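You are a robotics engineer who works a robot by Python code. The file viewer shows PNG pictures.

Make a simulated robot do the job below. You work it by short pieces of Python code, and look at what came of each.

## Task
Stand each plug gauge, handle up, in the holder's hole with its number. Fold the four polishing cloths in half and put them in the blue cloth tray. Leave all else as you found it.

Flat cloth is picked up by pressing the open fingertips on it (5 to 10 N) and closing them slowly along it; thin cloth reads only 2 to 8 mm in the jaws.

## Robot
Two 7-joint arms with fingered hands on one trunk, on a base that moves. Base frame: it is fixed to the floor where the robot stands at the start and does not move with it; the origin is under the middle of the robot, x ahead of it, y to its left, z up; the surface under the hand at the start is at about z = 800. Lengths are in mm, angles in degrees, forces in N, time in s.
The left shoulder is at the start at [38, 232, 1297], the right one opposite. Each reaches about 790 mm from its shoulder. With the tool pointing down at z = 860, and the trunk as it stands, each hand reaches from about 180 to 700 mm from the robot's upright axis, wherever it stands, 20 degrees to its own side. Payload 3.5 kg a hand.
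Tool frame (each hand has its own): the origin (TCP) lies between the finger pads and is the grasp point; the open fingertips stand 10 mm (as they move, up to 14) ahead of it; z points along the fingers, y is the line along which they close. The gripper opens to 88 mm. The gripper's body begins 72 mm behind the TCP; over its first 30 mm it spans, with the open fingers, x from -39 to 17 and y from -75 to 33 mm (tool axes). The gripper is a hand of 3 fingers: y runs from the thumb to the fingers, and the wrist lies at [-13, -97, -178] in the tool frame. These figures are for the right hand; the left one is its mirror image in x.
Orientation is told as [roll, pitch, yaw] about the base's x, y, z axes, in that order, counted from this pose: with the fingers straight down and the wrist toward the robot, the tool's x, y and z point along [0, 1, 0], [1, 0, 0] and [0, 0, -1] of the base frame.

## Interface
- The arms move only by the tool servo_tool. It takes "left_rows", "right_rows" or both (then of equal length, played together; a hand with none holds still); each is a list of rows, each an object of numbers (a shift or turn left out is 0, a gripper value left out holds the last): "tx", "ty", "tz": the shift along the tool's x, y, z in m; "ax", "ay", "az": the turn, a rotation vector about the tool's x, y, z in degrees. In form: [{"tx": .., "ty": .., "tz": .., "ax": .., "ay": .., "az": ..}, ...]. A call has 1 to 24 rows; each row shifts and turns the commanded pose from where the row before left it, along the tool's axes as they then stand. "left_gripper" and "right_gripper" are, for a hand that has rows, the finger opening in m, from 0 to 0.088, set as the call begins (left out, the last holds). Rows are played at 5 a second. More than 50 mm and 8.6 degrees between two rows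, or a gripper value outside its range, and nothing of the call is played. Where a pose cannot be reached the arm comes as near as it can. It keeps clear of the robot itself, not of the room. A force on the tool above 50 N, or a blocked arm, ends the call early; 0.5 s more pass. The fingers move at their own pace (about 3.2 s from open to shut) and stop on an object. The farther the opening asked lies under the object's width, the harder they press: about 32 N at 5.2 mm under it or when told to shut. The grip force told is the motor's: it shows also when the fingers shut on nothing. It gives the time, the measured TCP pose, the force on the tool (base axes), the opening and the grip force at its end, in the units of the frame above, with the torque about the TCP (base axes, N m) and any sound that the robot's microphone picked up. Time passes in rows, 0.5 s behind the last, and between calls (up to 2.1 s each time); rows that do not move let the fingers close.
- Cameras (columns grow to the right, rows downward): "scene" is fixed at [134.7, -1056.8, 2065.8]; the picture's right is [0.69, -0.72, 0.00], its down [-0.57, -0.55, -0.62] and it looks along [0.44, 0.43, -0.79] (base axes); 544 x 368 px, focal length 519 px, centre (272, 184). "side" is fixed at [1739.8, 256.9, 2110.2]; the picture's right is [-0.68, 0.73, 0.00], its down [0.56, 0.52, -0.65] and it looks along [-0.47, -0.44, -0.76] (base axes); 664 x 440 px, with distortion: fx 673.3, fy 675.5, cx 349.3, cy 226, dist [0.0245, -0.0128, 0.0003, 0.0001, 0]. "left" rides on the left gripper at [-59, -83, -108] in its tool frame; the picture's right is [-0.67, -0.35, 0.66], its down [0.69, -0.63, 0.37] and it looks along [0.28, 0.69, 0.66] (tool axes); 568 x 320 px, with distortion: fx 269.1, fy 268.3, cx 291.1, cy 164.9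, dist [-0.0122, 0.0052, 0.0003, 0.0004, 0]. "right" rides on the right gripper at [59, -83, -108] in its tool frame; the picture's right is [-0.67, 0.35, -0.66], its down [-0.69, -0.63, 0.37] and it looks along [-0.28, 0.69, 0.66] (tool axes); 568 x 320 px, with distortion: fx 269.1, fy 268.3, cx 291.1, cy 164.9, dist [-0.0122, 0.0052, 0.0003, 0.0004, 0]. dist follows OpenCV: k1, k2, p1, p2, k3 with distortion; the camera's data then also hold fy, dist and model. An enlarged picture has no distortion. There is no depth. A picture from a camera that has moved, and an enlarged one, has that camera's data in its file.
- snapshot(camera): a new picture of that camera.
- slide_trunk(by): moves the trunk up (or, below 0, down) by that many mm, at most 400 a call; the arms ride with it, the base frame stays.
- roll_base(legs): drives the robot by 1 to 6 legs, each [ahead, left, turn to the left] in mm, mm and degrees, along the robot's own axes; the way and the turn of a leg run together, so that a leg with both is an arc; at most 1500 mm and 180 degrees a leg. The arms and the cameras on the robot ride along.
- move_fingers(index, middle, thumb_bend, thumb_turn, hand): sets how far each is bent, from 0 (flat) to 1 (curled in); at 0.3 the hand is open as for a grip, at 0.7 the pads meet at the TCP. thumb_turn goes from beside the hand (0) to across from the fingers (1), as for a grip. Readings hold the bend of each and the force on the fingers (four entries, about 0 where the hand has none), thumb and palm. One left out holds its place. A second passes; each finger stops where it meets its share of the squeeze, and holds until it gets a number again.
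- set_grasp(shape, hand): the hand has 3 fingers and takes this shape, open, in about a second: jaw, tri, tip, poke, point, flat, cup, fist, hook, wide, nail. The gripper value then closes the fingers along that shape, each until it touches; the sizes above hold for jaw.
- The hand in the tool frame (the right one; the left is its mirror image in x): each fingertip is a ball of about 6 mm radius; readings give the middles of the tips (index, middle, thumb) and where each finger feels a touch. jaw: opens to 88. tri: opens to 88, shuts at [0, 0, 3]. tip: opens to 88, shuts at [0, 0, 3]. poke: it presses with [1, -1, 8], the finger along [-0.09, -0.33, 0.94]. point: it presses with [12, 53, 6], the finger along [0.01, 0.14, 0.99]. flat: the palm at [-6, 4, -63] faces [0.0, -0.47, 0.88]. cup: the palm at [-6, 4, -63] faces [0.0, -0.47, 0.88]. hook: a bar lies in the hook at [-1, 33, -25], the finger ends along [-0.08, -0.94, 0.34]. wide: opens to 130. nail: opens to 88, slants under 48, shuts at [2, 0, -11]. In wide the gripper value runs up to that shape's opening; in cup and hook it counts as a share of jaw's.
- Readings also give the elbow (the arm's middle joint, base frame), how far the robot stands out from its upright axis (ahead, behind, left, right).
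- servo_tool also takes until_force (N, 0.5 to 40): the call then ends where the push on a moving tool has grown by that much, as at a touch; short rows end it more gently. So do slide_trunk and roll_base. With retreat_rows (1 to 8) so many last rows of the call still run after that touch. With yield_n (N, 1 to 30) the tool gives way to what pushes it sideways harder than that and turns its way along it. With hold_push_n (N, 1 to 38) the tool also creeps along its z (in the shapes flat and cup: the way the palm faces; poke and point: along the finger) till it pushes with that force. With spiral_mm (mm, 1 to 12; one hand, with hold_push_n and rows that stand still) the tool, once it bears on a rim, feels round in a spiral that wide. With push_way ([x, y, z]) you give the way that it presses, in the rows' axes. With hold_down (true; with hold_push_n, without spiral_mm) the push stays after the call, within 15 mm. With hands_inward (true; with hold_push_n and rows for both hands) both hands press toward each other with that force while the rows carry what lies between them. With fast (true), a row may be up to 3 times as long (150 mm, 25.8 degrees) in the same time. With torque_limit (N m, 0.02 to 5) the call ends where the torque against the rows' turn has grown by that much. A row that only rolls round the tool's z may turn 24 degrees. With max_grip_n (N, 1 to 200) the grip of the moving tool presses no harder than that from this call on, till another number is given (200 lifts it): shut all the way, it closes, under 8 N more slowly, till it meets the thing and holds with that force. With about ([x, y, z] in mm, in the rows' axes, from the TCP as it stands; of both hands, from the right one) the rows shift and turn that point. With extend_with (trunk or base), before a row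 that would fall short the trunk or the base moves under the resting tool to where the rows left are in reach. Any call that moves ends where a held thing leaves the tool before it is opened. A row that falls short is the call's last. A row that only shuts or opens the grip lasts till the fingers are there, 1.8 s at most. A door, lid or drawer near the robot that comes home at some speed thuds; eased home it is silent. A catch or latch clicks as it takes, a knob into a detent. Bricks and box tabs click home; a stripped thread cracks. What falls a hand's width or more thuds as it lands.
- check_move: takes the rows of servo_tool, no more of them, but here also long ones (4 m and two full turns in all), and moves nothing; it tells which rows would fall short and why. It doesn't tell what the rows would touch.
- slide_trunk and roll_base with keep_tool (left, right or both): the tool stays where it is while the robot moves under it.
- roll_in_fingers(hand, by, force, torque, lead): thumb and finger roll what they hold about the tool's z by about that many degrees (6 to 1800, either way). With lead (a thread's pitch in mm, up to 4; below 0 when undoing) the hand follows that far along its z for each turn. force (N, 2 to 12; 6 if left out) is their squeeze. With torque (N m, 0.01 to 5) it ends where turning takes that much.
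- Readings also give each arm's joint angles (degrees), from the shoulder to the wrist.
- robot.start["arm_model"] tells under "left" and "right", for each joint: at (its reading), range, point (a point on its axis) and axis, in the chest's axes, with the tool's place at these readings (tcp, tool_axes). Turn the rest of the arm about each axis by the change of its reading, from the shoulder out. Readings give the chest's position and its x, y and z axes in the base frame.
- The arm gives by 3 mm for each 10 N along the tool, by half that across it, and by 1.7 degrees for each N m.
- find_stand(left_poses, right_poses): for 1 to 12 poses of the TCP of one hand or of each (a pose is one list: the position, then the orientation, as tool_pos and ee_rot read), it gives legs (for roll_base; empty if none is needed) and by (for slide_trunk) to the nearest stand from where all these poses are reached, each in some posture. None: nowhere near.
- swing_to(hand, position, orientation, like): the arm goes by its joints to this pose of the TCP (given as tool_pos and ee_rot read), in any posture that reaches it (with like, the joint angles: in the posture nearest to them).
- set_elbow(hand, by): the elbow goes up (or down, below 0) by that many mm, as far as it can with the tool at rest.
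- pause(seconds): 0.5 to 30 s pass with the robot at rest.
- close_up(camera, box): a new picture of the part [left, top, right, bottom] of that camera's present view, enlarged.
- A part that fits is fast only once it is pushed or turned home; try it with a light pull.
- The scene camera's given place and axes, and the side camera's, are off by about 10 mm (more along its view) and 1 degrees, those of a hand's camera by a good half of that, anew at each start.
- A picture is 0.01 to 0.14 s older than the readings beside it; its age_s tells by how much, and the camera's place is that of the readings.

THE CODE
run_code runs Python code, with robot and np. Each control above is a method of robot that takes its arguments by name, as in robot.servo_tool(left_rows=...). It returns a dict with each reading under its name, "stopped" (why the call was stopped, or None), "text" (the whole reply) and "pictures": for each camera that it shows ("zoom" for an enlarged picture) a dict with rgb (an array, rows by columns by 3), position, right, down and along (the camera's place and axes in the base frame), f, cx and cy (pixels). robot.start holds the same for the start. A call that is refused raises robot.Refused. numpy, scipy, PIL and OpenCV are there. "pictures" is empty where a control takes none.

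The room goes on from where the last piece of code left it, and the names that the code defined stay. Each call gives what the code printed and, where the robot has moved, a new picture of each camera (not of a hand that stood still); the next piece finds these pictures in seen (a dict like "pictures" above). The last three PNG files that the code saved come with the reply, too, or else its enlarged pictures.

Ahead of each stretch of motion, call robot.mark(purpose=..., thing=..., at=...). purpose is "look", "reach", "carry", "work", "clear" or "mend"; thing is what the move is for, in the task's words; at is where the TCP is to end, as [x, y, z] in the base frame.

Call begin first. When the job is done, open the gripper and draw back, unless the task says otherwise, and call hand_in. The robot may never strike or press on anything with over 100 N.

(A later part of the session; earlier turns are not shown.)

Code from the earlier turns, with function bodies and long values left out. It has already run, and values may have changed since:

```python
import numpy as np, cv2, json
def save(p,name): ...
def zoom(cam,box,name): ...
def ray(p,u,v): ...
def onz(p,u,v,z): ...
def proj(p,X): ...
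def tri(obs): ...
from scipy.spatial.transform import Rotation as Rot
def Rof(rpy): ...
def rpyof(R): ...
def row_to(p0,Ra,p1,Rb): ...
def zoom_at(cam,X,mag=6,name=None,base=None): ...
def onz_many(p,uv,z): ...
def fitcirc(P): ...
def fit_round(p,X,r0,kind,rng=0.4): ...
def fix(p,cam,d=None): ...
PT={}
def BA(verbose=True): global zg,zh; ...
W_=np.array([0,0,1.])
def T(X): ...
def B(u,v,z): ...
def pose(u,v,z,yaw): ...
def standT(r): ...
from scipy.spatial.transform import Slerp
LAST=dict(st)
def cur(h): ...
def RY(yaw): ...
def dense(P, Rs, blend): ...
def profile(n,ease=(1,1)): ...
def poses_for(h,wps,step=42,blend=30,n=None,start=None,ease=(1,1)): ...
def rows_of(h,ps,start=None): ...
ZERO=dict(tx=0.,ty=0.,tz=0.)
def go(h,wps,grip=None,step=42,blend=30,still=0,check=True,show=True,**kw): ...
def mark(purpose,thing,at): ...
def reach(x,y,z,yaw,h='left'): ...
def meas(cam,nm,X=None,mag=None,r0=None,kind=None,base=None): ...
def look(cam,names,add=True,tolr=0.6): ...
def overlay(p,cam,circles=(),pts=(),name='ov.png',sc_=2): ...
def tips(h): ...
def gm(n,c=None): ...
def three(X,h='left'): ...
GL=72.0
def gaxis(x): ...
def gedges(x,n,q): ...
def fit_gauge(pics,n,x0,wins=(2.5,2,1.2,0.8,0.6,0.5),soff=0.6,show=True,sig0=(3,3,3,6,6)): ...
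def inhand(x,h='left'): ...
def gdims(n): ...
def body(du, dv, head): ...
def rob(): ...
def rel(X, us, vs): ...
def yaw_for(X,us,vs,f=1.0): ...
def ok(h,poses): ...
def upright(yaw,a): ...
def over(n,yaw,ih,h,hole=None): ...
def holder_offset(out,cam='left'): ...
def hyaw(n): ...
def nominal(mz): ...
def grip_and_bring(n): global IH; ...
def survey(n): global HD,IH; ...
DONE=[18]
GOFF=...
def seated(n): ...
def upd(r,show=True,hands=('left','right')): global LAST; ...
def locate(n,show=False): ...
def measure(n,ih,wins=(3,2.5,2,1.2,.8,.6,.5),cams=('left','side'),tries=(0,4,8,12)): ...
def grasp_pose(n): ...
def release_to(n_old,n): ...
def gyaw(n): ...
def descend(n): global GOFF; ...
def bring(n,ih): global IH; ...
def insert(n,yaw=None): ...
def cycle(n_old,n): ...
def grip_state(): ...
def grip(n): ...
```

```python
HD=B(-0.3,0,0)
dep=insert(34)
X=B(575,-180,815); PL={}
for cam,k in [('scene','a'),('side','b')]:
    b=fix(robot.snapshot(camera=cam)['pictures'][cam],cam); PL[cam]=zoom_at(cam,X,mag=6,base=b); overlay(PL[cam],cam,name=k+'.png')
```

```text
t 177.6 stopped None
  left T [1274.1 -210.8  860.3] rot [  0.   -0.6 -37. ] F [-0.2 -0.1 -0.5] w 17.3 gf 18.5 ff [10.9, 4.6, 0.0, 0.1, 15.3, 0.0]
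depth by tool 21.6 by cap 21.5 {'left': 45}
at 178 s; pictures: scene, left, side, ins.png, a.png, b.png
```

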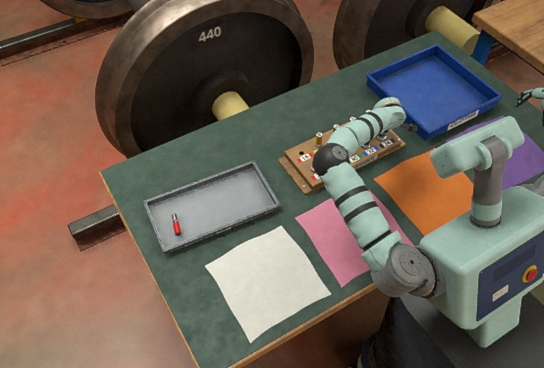

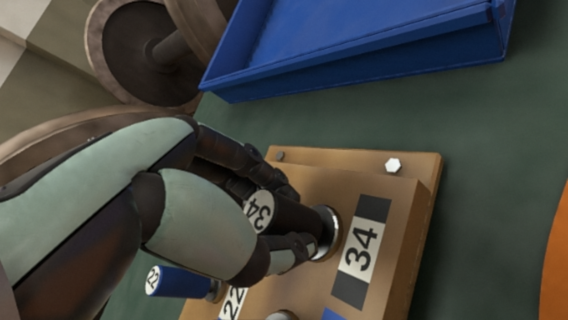

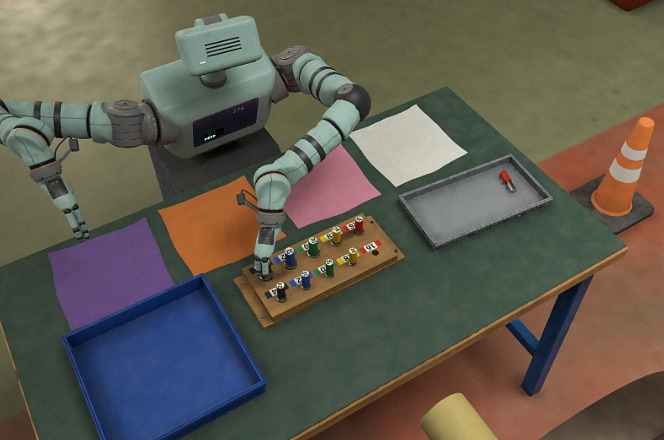

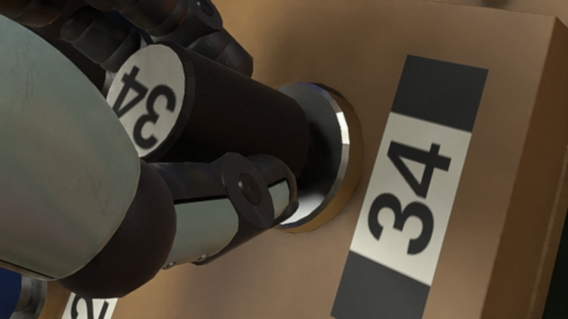

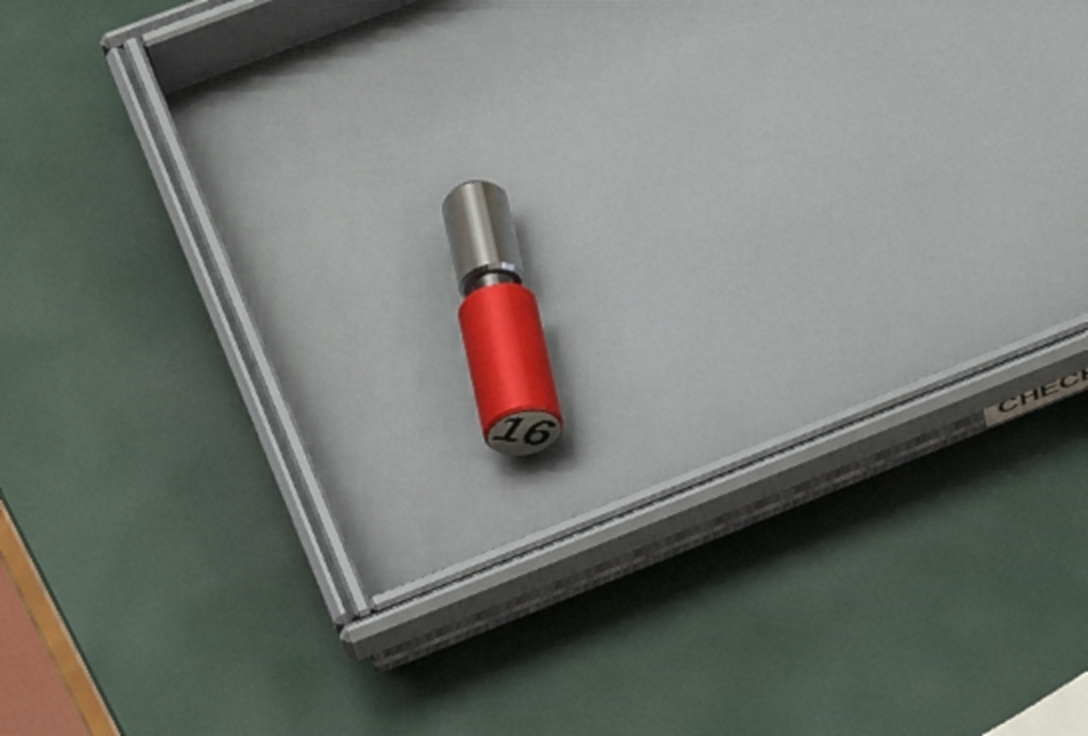

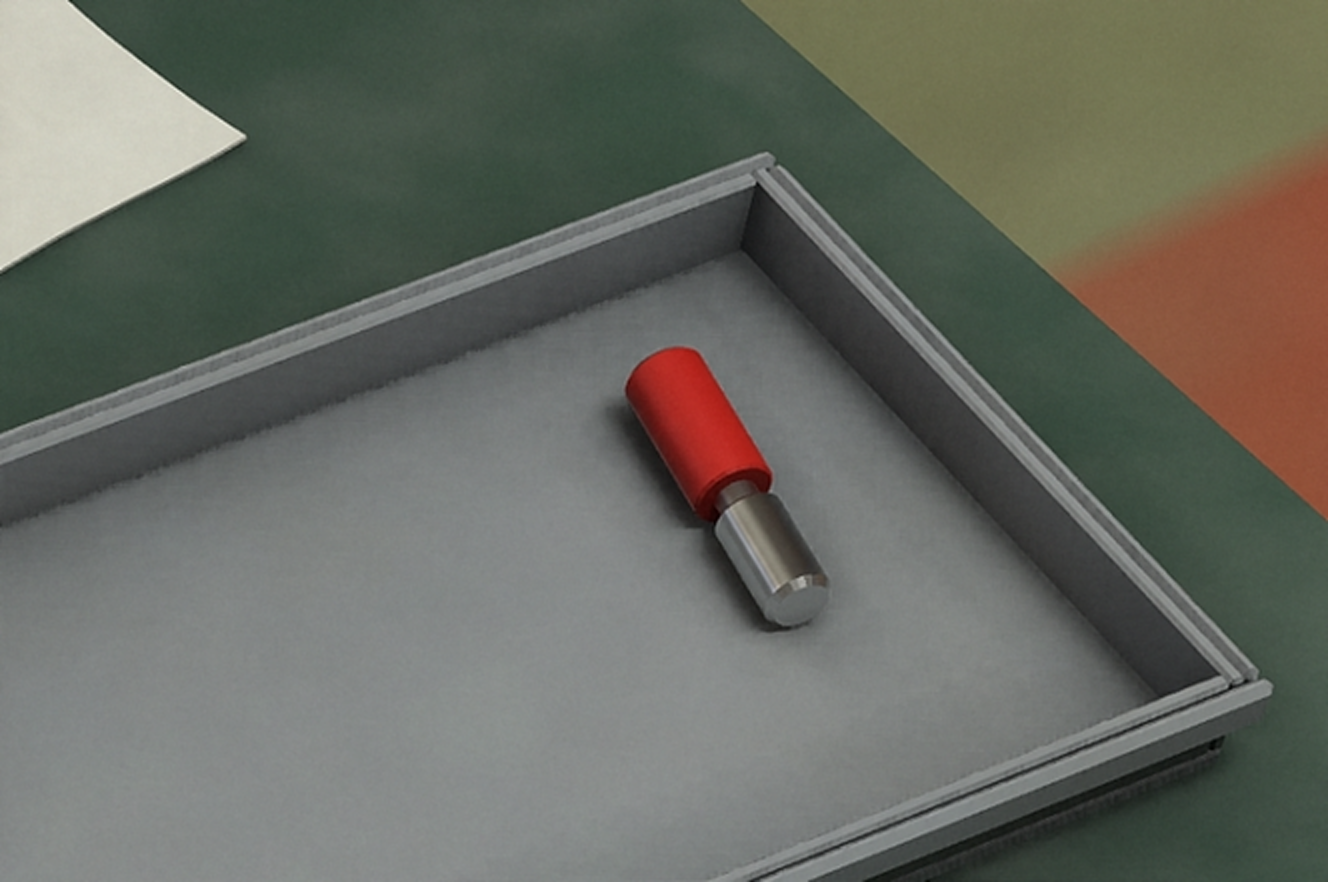

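```python
A0=np.array([0,0,-1.]); E1=np.array([1.,0,0]); E2=np.array([0,1.,0])
def set_axis(a):
    global A0,E1,E2
    A0=np.array(a,float)/np.linalg.norm(a)
    if abs(A0[2])>0.99: A0=np.array([0,0,-1.]); E1=np.array([1.,0,0]); E2=np.array([0,1.,0])
    else: E1=np.cross(A0,[0,0,1.]); E1/=np.linalg.norm(E1); E2=np.cross(E1,A0)
def gaxis(x):
    a=Rot.from_rotvec(x[3]*E1+x[4]*E2,degrees=True).apply(A0); return x[:3]-20*a,a
c=onz(fix(PL['scene'],'scene'),262,216,817); b_=onz(fix(PL['side'],'side'),398.5,301.5,814.5)
print(T(c),T(b_),np.linalg.norm(c-b_))
set_axis(b_-c)
x,inl=fit_gauge(PL,16,np.array([*(c+20*A0),0,0]),soff=0.3); top16,a16=gaxis(x); print(inl,x[5:],T(top16),T(a16)*100,T(top16+72*a16))
def tilt_grasp(top,a,tilt,sgn,s=20):
    d=a*[1,1,0]; d/=np.linalg.norm(d); t=np.radians(tilt)
    z=np.sin(t)*d-np.cos(t)*W_; xx=sgn*(np.cos(t)*d+np.sin(t)*W_); y=np.cross(z,xx); R=np.stack([xx,y,z],1)
    return top+s*a-R@[0.6,-0.3,2.6],R
for sgn in (1,-1):
  for tilt in (30,45,55):
    q,Q=tilt_grasp(top16,a16,tilt,sgn); ai=Q.T@a16
    t=robot.check_move(left_rows=rows_of('left',[(cur('left')[0]+[0,0,100],cur('left')[1]),(q+[0,0,100],Q),(q,Q)]))['text'].split('\n')[0]
    print(sgn,tilt,'wrist',T(q+Q@[13,-97,-178]),'cam',T(q+Q@[-59,-83,-108]),t[:330])
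```

```text
[ 563.2 -195.1  817. ] [ 582.4 -125.9  814.5] 71.79460924729695
{'scene': 55, 'side': 70} [-0.1 -0.  -0.1 -0. ] [ 563.  -195.5  816.8] [25.5 96.6 -3.8] [ 581.4 -125.9  814.1]
1 30 wrist [ 454.3 -228.4  978.6] cam [ 460.9 -258.4  882. ] left hand would fall short: row 2, 3 (row 2: the arm is stretched; short by 81.0 mm and 9.0 degrees; no clear posture reaches the last pose from here; it does with the base 200.0 mm ahead and 0.0 to the left; with extend_with the robot looks for a place from which the rows are in reach)
1 45 wrist [ 444.3 -266.5  952.5] cam [ 457.5 -271.4  852.1] left hand would fall short: row 2, 3 (row 2: the arm is stretched; short by 52.0 mm and 5.0 degrees; no clear posture reaches the last pose from here; it does with the base 71.0 mm ahead and 71.0 to the left; it does with the tool turned by [11.0, 18.0, 21.0] degrees about the base axes; with extend_with the robot looks for a pl
1 55 wrist [ 438.7 -287.6  929.8] cam [ 456.3 -275.7  830.6] left hand would fall short: row 2, 3 (row 2: the arm is stretched; short by 37.0 mm and 4.0 degrees; no clear posture reaches the last pose from here; it does with the base 71.0 mm ahead and 71.0 to the left; it does with the tool turned by [9.0, 15.0, 25.0] degrees about the base axes; with extend_with the robot looks for a pla
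-1 30 wrist [ 635.9 -298.5  966.2] cam [ 647.2 -200.8  941.6] every row is in reach
-1 45 wrist [ 626.8 -332.8  935. ] cam [ 638.9 -232.1  936.4] every row is in reach
-1 55 wrist [ 622.1 -350.7  909.5] cam [ 633.7 -251.8  928.3] every row is in reach
at 178 s; pictures: scene, side, fit.png
```

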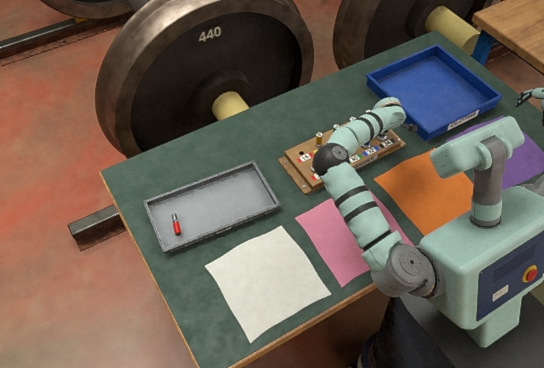

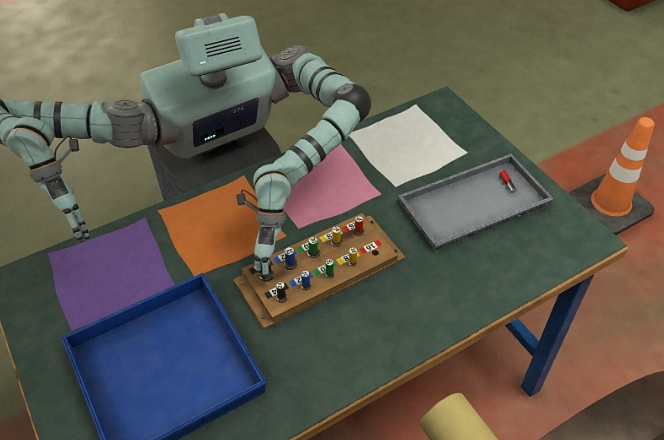

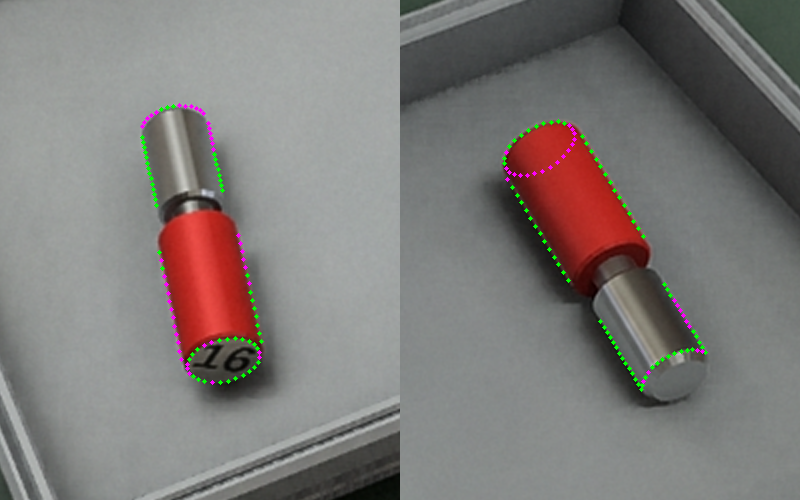

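```python
p,R=cur('left')
mark('clear','plug gauge 34',p+[0,0,95])
r=upd(robot.servo_tool(left_rows=[ZERO],left_gripper=0.042),show=False); DONE.append(34)
r=go('left',[(p+[0,0,60],R),(p+B(-70,0,100),RY(-25))],step=30,blend=30)
q,Q=tilt_grasp(top16,a16,40,-1,s=16)
mark('mend','plug gauge 16',q)
r=upd(robot.set_grasp(shape='tip',hand='left'),hands=('left',)); print(r['left_fingertips'],r['left_bend'])
set_axis([0,0,-1]); seated(34)
p,R=cur('left'); P3=three(p+[0,0,20]); save(P3['side'],'a.png')
def up_pose(ai,yaw):
    Rc=Rot.align_vectors([[0,0,1.]],[ai])[0].as_matrix(); return RY(yaw)@Rc
ai=Q.T@a16; print(ai)
for yaw in (-30,-60,-75,-90,-110):
    Qi=up_pose(ai,yaw); qi=PT['h16']+[0,0,36]
    ps=[(q+[0,0,130],Q),(q,Q),(q+[0,0,150],Q),(B(790,-160,980),up_pose(ai,(yaw+60)/2)),(qi+[0,0,90],Qi),(qi,Qi)]
    t=robot.check_move(left_rows=rows_of('left',ps))['text'].split('\n')[0]
    print(yaw,'wrist',T(qi+Qi@[13,-97,-178]),'cam',T(qi+Qi@[-59,-83,-108]),t[:300])
```

```text
t 180.9 stopped None
  left T [1204.2 -209.9  959.8] rot [ -0.3   0.  -25.3] F [ 0.4 -0.4 -1.8] w 40.8 gf 0.0 ff [0.0, 0.0, 0.1, 0.0, 0.0, 0.0]
t 181.8 stopped None
  left T [1204.1 -210.5  960.3] rot [ -0.2   0.  -25.4] F [ 0.2 -0.4 -1.8] w 84.0 gf 0.1 ff [0.0, 0.1, 0.0, 0.0, 0.1, 0.1]
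[[-0.1, 47.2, 3.1], [6.9, -3.1, -37.8], [-1.0, -49.8, 1.4]] [0.32, 0.91, 0.33, 0.97]
34 seated, cap off by [-0.3  0.6] 10.98 0.0
[-0.7  0.   0.7]
-30 wrist [1076.5 -279.1  997.7] cam [1080.4 -265.2  897.4] every row is in reach
-60 wrist [ 995.9 -288.7  997.7] cam [1006.3 -278.6  897.4] every row is in reach
-75 wrist [ 956.5 -277.6  997.7] cam [ 969.1 -270.6  897.4] every row is in reach
-90 wrist [ 921.3 -256.7  997.7] cam [ 935.3 -253.2  897.4] every row is in reach
-110 wrist [ 885.  -216.1  997.7] cam [ 899.4 -217.6  897.4] every row is in reach
at 182 s; pictures: scene, left, side, a.png
```

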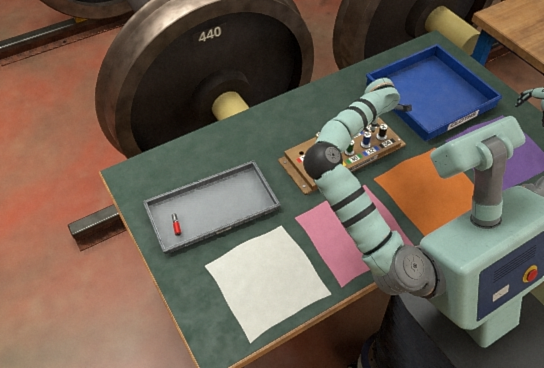

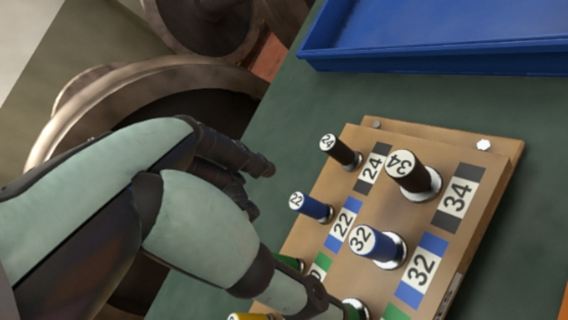

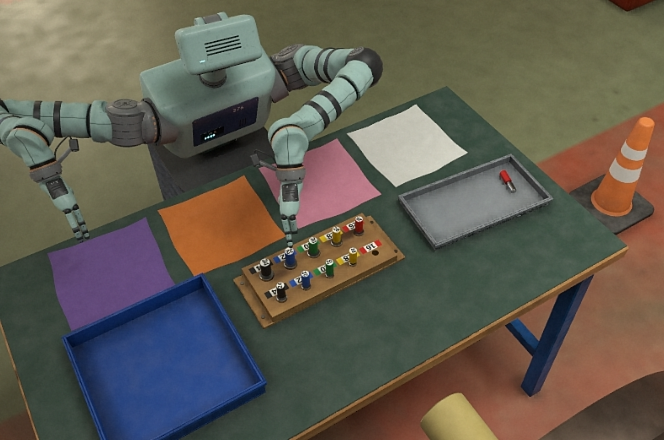

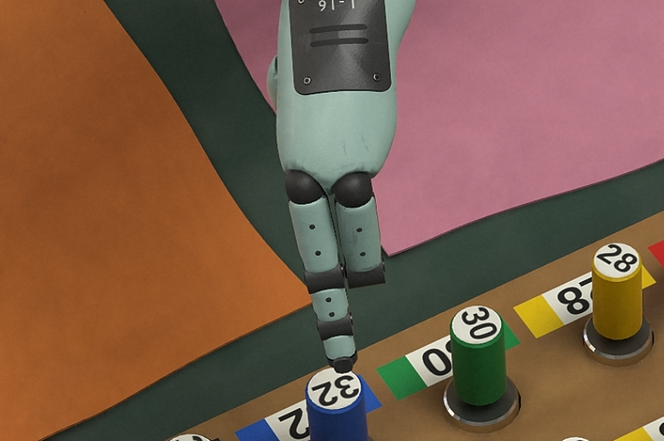

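```python
def tilt_grasp(top,a,tilt,sgn,s=16,c=(-0.3,-0.5,2.6)):
    d=a*[1,1,0]; d/=np.linalg.norm(d); t=np.radians(tilt)
    z=np.sin(t)*d-np.cos(t)*W_; xx=sgn*(np.cos(t)*d+np.sin(t)*W_); y=np.cross(z,xx); R=np.stack([xx,y,z],1)
    return top+s*a-R@np.array(c),R
q,Q=tilt_grasp(top16+GOFF,a16,40,-1)
p,R=cur('left')
Rm=Slerp([0,1],Rot.from_matrix([R,Q]))(0.92).as_matrix()
r=go('left',[(np.array([q[0],q[1],955]),Rm),(q+[0,0,40],Q)],grip=36,step=40,blend=70)
print(r['left_fingertips'],r['left_joint angles'],r['left_elbow'])
def lying(top,a):
    set_axis(a); pics={}
    for cam,mag in [('left',2.4),('side',6),('scene',6)]:
        b=fix(robot.snapshot(camera=cam)['pictures'][cam],cam); pics[cam]=zoom_at(cam,top+36*a,mag=mag,base=b)
    x,inl=fit_gauge(pics,16,np.array([*(top+20*a),0,0]),soff=0.6); t_,a_=gaxis(x); p,R=cur('left')
    print(inl,x[5:],'top',T(t_),'axis',T(a_)*100,'in tool: top',R.T@(t_-p),'axis',R.T@a_*100); return t_,a_,x,pics
t_,a_,x,pics=lying(top16,a16)
```

```text
t 187.2 stopped None
  left T [ 566.5 -183.3  860.1] rot [-39.8  -0.1  75.3] F [-1.  -0.1 -0.2] w 34.3 gf 0.1 ff [0.0, 0.1, 0.1, 0.1, 0.0, 0.0]
[[-0.8, 24.0, 4.7], [6.8, -2.7, -38.3], [0.9, -25.0, 3.6]] [113.7, 105.7, -111.6, 91.4, 65.7, -44.0, 136.7] [463.0, -751.0, 1076.0]
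{'left': 56, 'side': 65, 'scene': 26} [ 0.7 -0.   0.  -0.4 -0.1  0.4] top [ 563.3 -195.4  816.3] axis [25.3 96.7 -3.7] in tool: top [37.7 -0.1 25.6] axis [-74.4   0.1  66.8]
at 187 s; pictures: scene, left, side, fit.png
```

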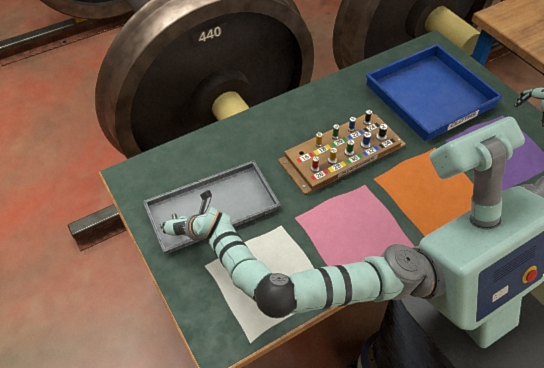

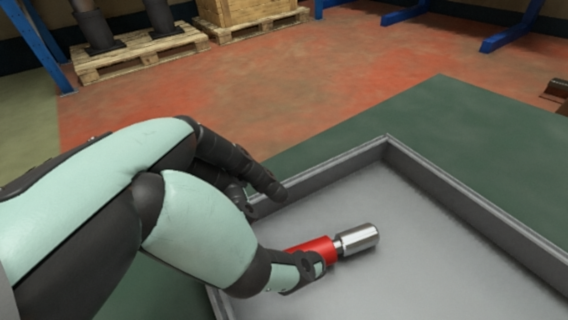

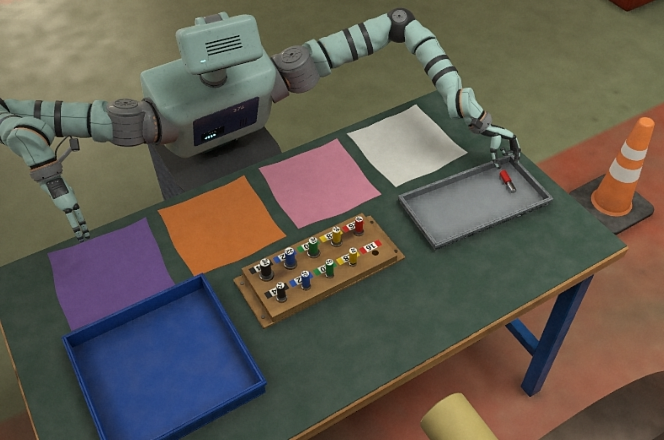

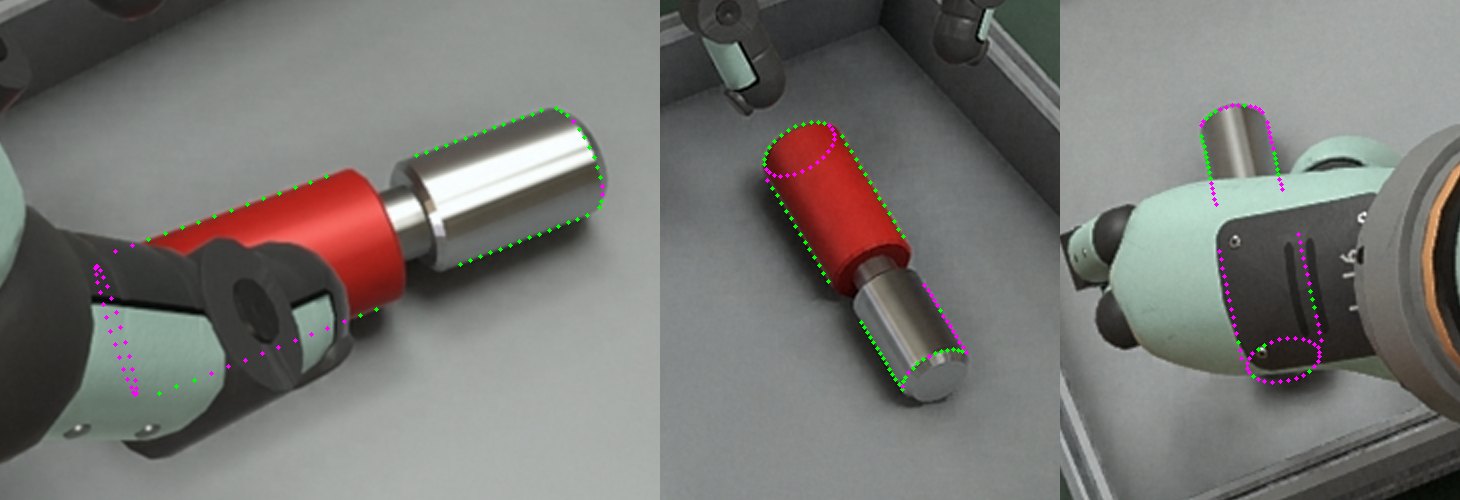

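```python
q,Q=tilt_grasp(t_+B(0.4,0,0),a_,40,-1,s=17,c=(-0.2,-0.4,3.7))
r=go('left',[(q,Q)],step=8,until_force=6)
t_,a_,x,pics=lying(t_,a_)
p,R=cur('left'); m=R.T@(t_+17*a_-p); print('pinch point in tool',m)
if r['stopped'] is None and abs(m[1])<2:
    r=upd(robot.servo_tool(left_rows=[ZERO]*3,left_gripper=0.012,max_grip_n=10),hands=('left',)); print(r['left_fingertips'],r.get('left_touch'))
    t_,a_,x,pics=lying(t_,a_)
```

```text
t 189.3 stopped None
  left T [ 566.7 -181.7  818.4] rot [-39.8  -0.1  75.3] F [1.1 0.2 0.5] w 34.3 gf 0.1 ff [0.0, 0.1, 0.0, 0.0, 0.0, 0.0]
{'left': 83, 'side': 67, 'scene': 41} [ 0.8 -0.2 -0.2 -1.   0.1  0.4] top [ 563.2 -195.1  816. ] axis [25.1 96.7 -4.2] in tool: top [12.2 -0.1 -7. ] axis [-74.    0.3  67.2]
pinch point in tool [-0.4 -0.   4.4]
t 190.9 stopped None
  left T [ 566.8 -181.3  818.4] rot [-40.2   0.1  75.8] F [-0.5  0.5  1.2] w 15.0 gf 9.8 ff [9.1, 0.0, 0.0, 0.1, 9.1, 0.0]
[[-0.9, 12.0, 2.9], [6.7, -2.7, -44.2], [0.7, -14.3, 1.6]] [[-0.9, 8.3, 3.0], None, [0.2, -9.5, 3.3]]
{'left': 66, 'side': 53, 'scene': 36} [ 0.9 -0.2 -0.3 -0.9  0.   0.4] top [ 563.4 -195.5  815.8] axis [26.1 96.5 -3.8] in tool: top [12.8 -0.2 -7.4] axis [-73.9  -1.6  67.4]
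at 191 s; pictures: scene, left, side, fit.png
```

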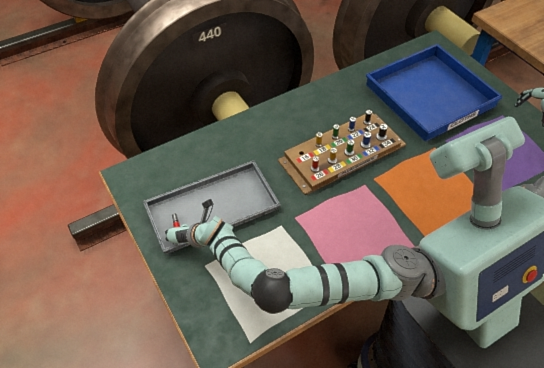

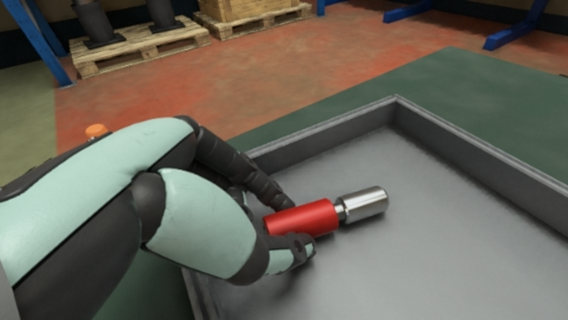

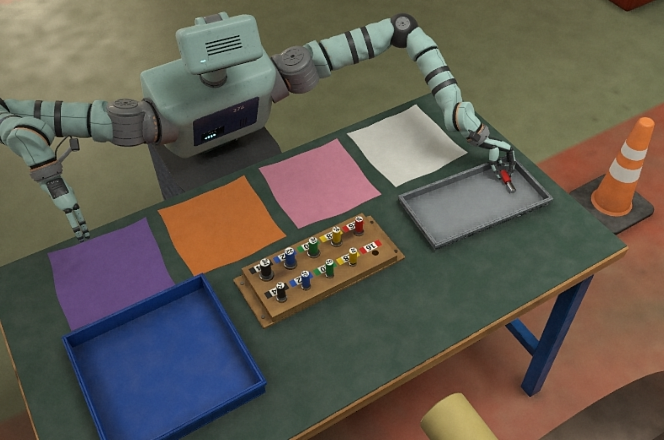

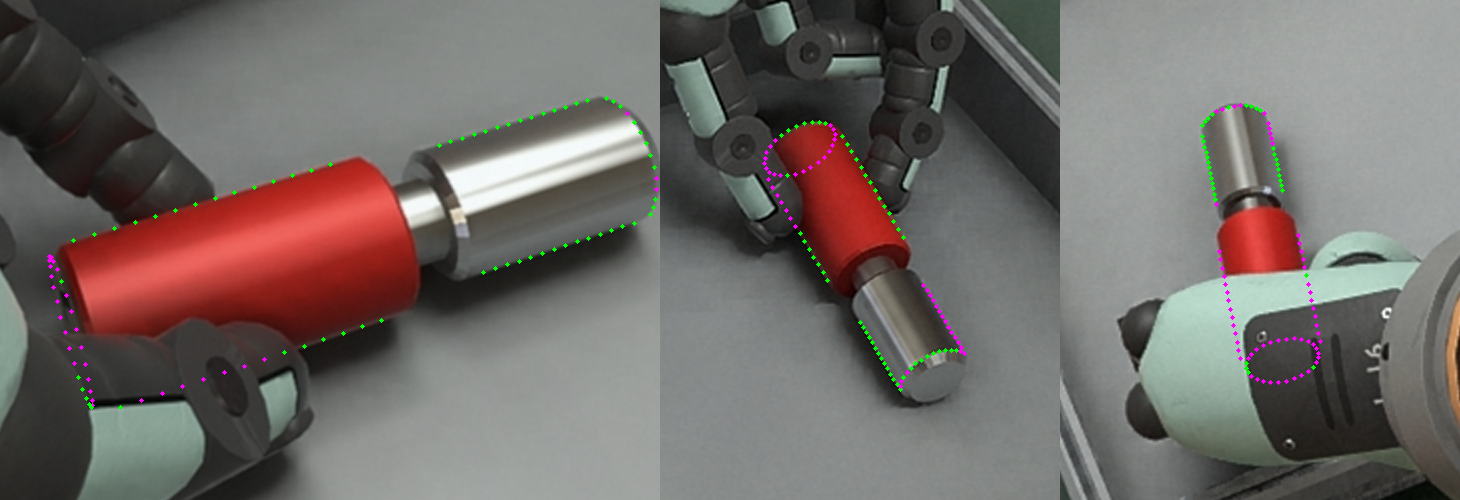

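```python
mark('mend','plug gauge 16',PT['h16']+[0,0,35])
p,R=cur('left'); tt=R.T@(t_-p); aa=R.T@a_
r=go('left',[(p+[0,0,30],R)],step=10); print(r['left_fingertips'],r.get('left_touch'))
p,R=cur('left')
t_,a_,x,pics=lying(p+R@tt,R@aa)
```

```text
t 192.4 stopped None
  left T [ 566.9 -180.7  848.2] rot [-40.2   0.1  75.8] F [ 0.5 -1.3 -2.4] w 15.0 gf 9.9 ff [8.9, 0.1, 0.0, 0.0, 8.8, 0.0]
[[0.5, 12.5, 2.8], [7.0, -1.3, -48.3], [0.7, -14.3, 1.6]] [[0.1, 9.5, 3.0], None, [0.0, -10.3, 3.2]]
{'left': 19, 'side': 21, 'scene': 14} [ 0.8  0.9  0.1 -0.7 -0.6  0.1] top [ 563.8 -194.4  845.3] axis [26.9 96.3 -1.9] in tool: top [12.6 -0.3 -6.9] axis [-75.1  -2.4  66. ]
at 192 s; pictures: scene, left, side, fit.png
```

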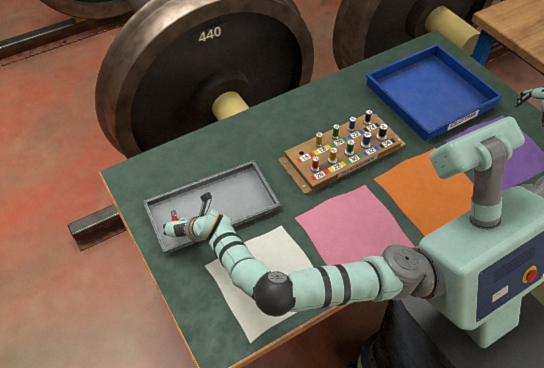

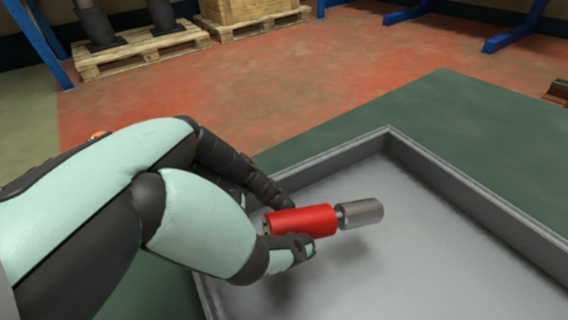

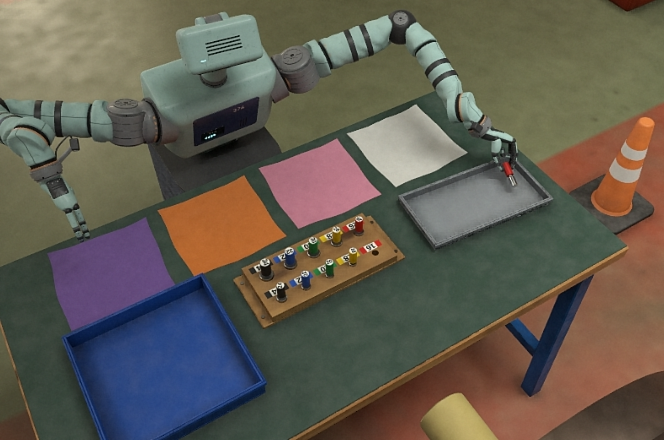

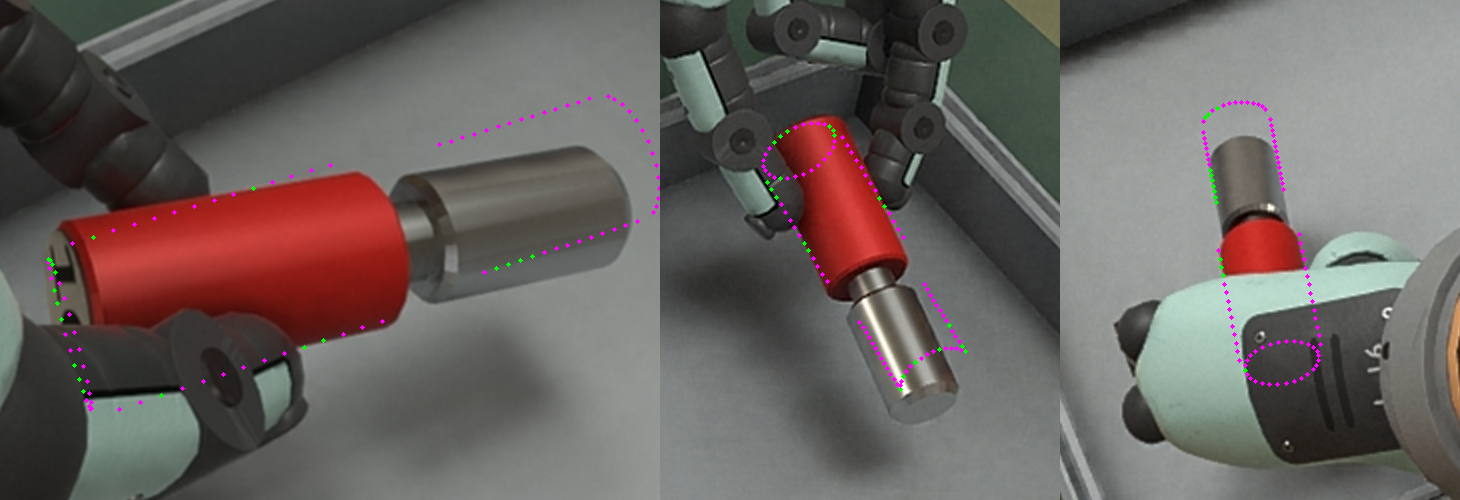

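```python
def held16(m0,angs,cams=('left','side','scene')):
    p,R=cur('left'); pics={}
    a0=R@np.array([-np.cos(np.radians(angs[0])),0,np.sin(np.radians(angs[0]))])
    for cam in cams:
        b=fix(robot.snapshot(camera=cam)['pictures'][cam],cam); pics[cam]=zoom_at(cam,p+R@m0+18*a0,mag=2.3 if cam=='left' else 6,base=b)
    best=None
    for an in angs:
        a=R@np.array([-np.cos(np.radians(an)),-0.02,np.sin(np.radians(an))]); set_axis(a)
        if abs(A0[2])>0.99: x0=np.array([*(p+R@m0+3*a),np.degrees(a[1]),-np.degrees(a[0])])
        else: x0=np.array([*(p+R@m0+3*a),0,0])
        x,inl=fit_gauge(pics,16,x0,wins=(3,2.5,2,1.2,.8,.6,.5),soff=0.5,show=False); sc_=inl['left']+inl['side']
        if best is None or sc_>best[0]: best=(sc_,x,a)
        if inl['left']>72 and inl['side']>45: break
    set_axis(best[2]); x,inl=fit_gauge(pics,16,best[1][:5],wins=(1.2,.8,.6,.5),soff=0.5); ih=inhand(x); top,ax=gaxis(x)
    print(inl,x[5:],'inhand',ih[0],'axis',ih[1]*100,'angle',np.degrees(np.arctan2(ih[1][2],-ih[1][0])),'bottom-hole',T(top+GL*ax-PT['h16']),'axisT',T(ax)*100)
    return ih
IH=held16(np.array([0,0,4.]),[56,62,50])
a=IH[1]; an=np.degrees(np.arctan2(a[2],-a[0]))+6; a2=np.array([-np.cos(np.radians(an)),a[1],np.sin(np.radians(an))]); a2/=np.linalg.norm(a2)
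p,R=cur('left'); Q1=up_pose(a2,5)
Rm=Slerp([0,1],Rot.from_matrix([R,Q1]))(0.4).as_matrix()
r=go('left',[(B(620,-172,905),Rm),(B(790,-145,915),Q1)],step=42,blend=60); print(r['left_fingertips'],r.get('left_touch'),r['left_joint angles'])
IH=held16(np.array([0,0,4.]),[an,an+6,an-6,an+12])
```

```text
{'left': 70, 'side': 68, 'scene': 45} [ 1.1  0.   0.  -1.1 -0.   0.6] inhand [-1.3 -0.2  6.4] axis [-58.9  -1.1  80.8] angle 53.93084396928668 bottom-hole [-437.     6.6   -0.8] axisT [ 25.   93.9 -23.7]
t 196.1 stopped None
  left T [ 790.8 -145.8  913.8] rot [30.1 -0.8  4.8] F [-0.9 -0.6 -0.6] w 15.0 gf 10.5 ff [8.7, 0.0, 0.1, 0.0, 8.8, 0.0]
[[0.5, 12.5, 2.8], [7.0, -1.3, -48.3], [0.7, -14.3, 1.6]] [[-1.0, 8.1, 2.7], None, [-0.6, -9.2, 3.2]] [132.2, 76.8, -111.4, 95.8, 89.4, -83.9, 70.6]
{'left': 43, 'side': 14, 'scene': 36} [ 0.2  0.4  0.5  0.2  0.2 -0.3] inhand [-2.1  0.1  8.3] axis [-64.5   5.9  76.2] angle 49.73862985487598 bottom-hole [-221.1   -7.8   21.9] axisT [ 16.9   8.7 -98.2]
at 196 s; pictures: scene, left, side, fit.png
```

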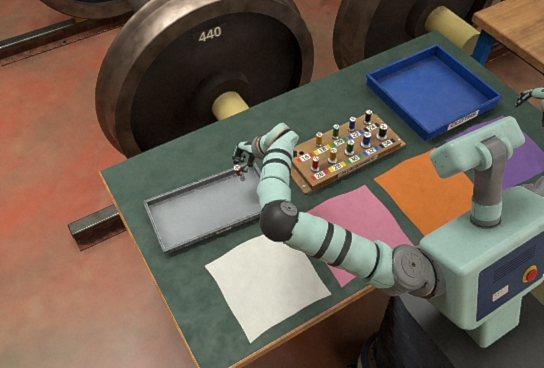

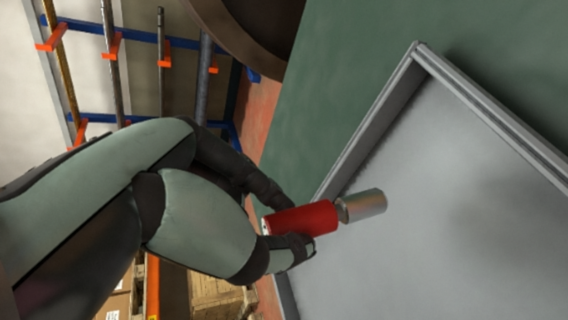

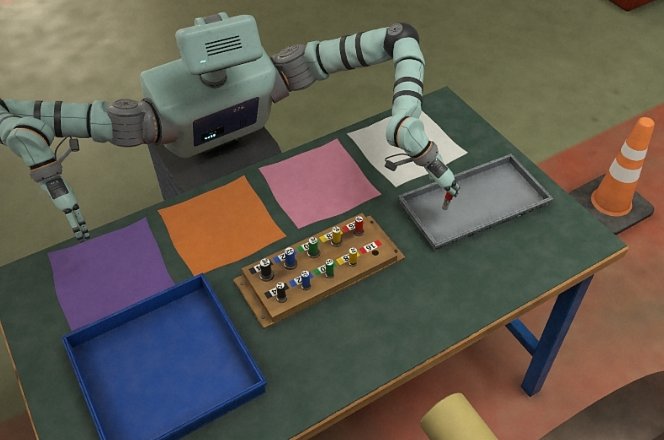

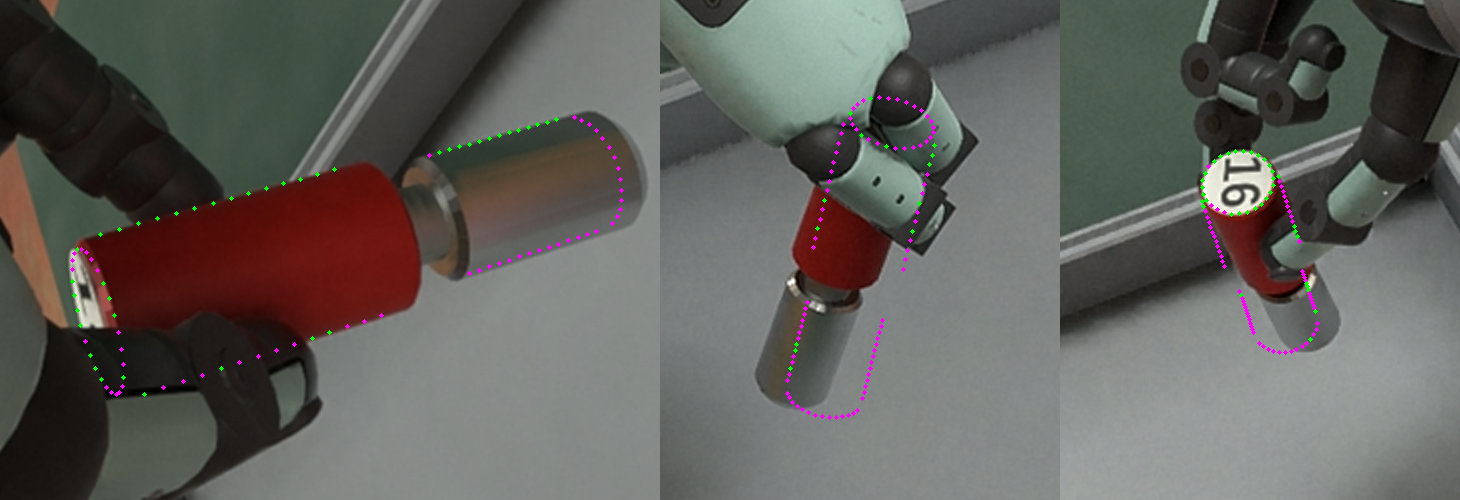

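```python
IH=held16(np.array([-0.5,0,4.5]),[45,42,48,39])
```

```text
{'left': 77, 'side': 45, 'scene': 73} [-0.  -0.1 -0.3 -0.3  0.1 -0.1] inhand [-2.7 -1.4  7. ] axis [-69.6   0.6  71.8] angle 45.92889818141658 bottom-hole [-216.2  -11.6   23.4] axisT [ 23.9   4.  -97. ]
at 196 s; pictures: fit.png
```

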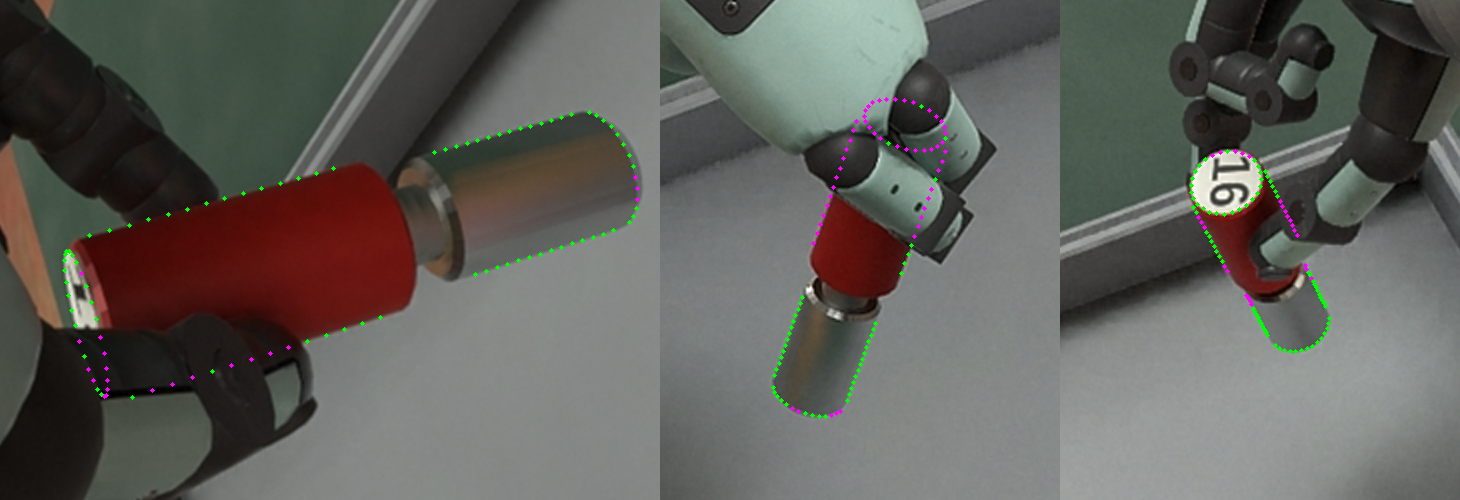

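```python
a=np.array([-np.cos(np.radians(43)),0.0,np.sin(np.radians(43))]); m=IH[0]; IH=(m,a,m+52*a)
q,Q=over(16,-80,IH,12); print(T(q))
mark('carry','plug gauge 16',q-[0,0,32])
p,R=cur('left'); Rm=Slerp([0,1],Rot.from_matrix([R,Q]))(0.95).as_matrix()
r=go('left',[(q+B(-15,0,22),Rm),(q,Q)],step=36,blend=25); print(r['left_fingertips'],r.get('left_touch'),r['left_joint angles'],r['left_elbow'])
IH=held16(np.array([-0.5,-1,4.8]),[43,46,40])
o=look('left',['h16'],add=False)
```

```text
[1020.2 -136.5  903.3]
t 200.7 stopped None
  left T [1019.5 -137.2  902.1] rot [ 46.7   0.1 -80.1] F [ 0.1 -0.2  0.3] w 15.3 gf 9.7 ff [9.3, 0.1, 0.0, 0.0, 9.2, 0.0]
[[-1.7, 11.7, 3.6], [7.0, -1.3, -48.3], [0.7, -14.3, 1.6]] [[-1.5, 9.5, 3.7], None, [0.2, -10.1, 1.8]] [126.1, 72.9, -104.9, 107.4, 73.0, -26.4, -4.5] [592.0, -637.0, 1112.0]
{'left': 71, 'side': 89, 'scene': 14} [ 0.6  0.3 -0.2 -0.5  0.2 -0.5] inhand [-2.3 -0.8  6. ] axis [-73.   -3.8  68.2] angle 43.06463431019242 bottom-hole [-2.1 -1.6 11.8] axisT [ -3.8  -1.1 -99.9]
left h16 dT [-0.2  0.8] d 17.2 e 0.04 ok
at 201 s; pictures: scene, left, side, fit.png
```

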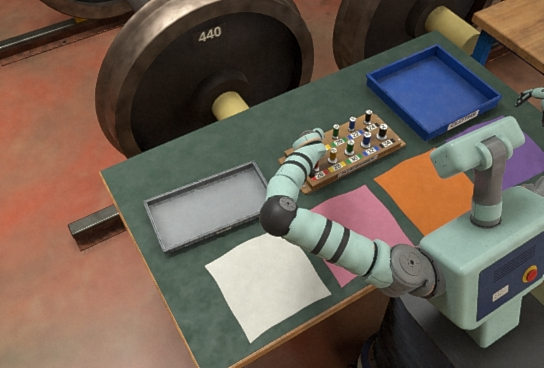

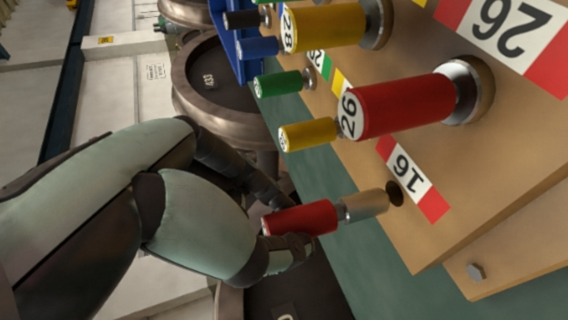

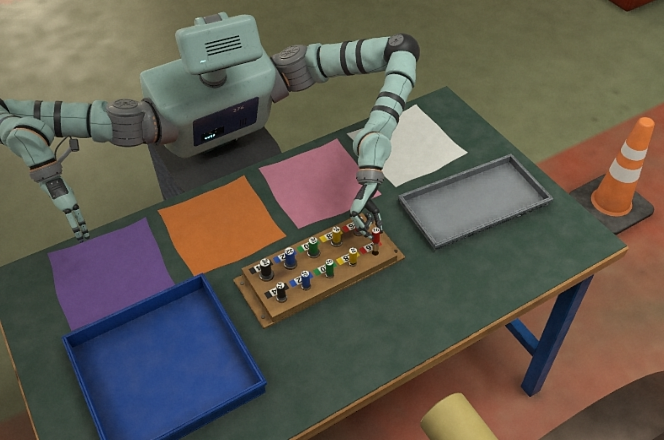

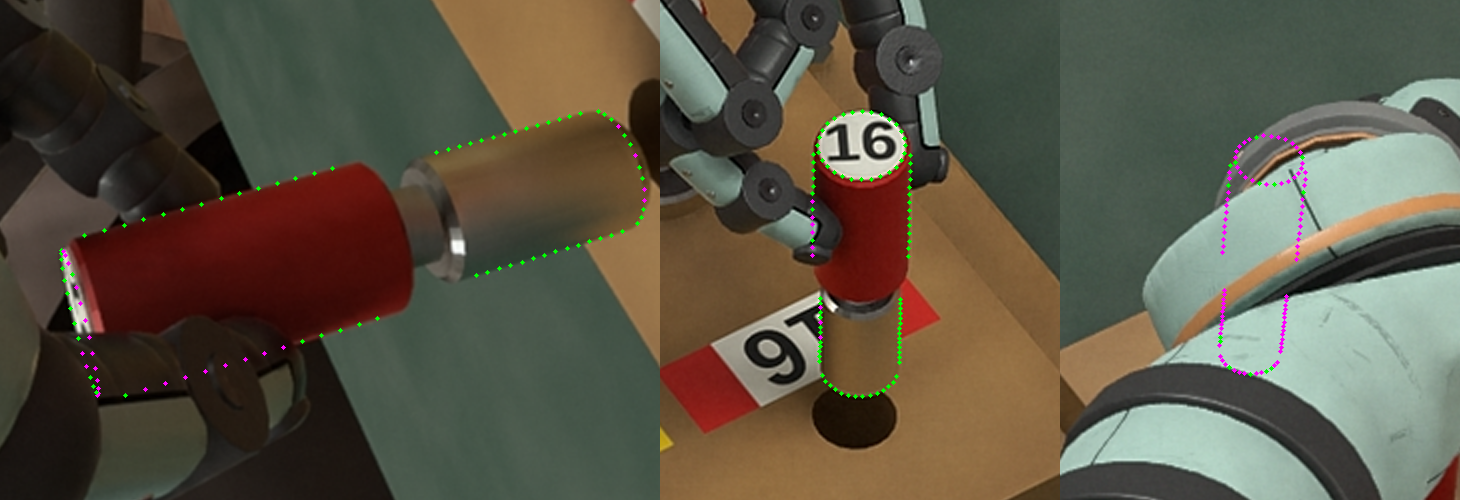

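```python
hole=PT['h16']+B(0.1,0.2,0)
q,Q=over(16,-80,IH,3.5,hole); q2=q+[0,0,-25.0]
ps=poses_for('left',[(q,Q)],n=3)+poses_for('left',[(q2,Q)],n=6,start=(q,Q),ease=(0,1))
r=upd(robot.servo_tool(left_rows=rows_of('left',ps),until_force=6),hands=('left',))
p,R=cur('left'); print('depth',hole[2]-(p+R@IH[2])[2])
set_axis([0,0,-1]); seated(16)
P3=three(p+[0,0,-15]); save(P3['left'],'a.png'); save(P3['side'],'b.png')
```

```text
t 202.9 stopped None
  left T [1019.4 -135.9  869.5] rot [ 47.1  -1.8 -80.9] F [-2.4  0.6  1.2] w 15.3 gf 10.3 ff [9.3, 0.0, 0.1, 0.0, 9.2, 0.1]
depth 20.862553231594916
16 seated, cap off by [ 0.1 -0.3] 8.5 0.04
at 203 s; pictures: scene, left, side, a.png, b.png
```

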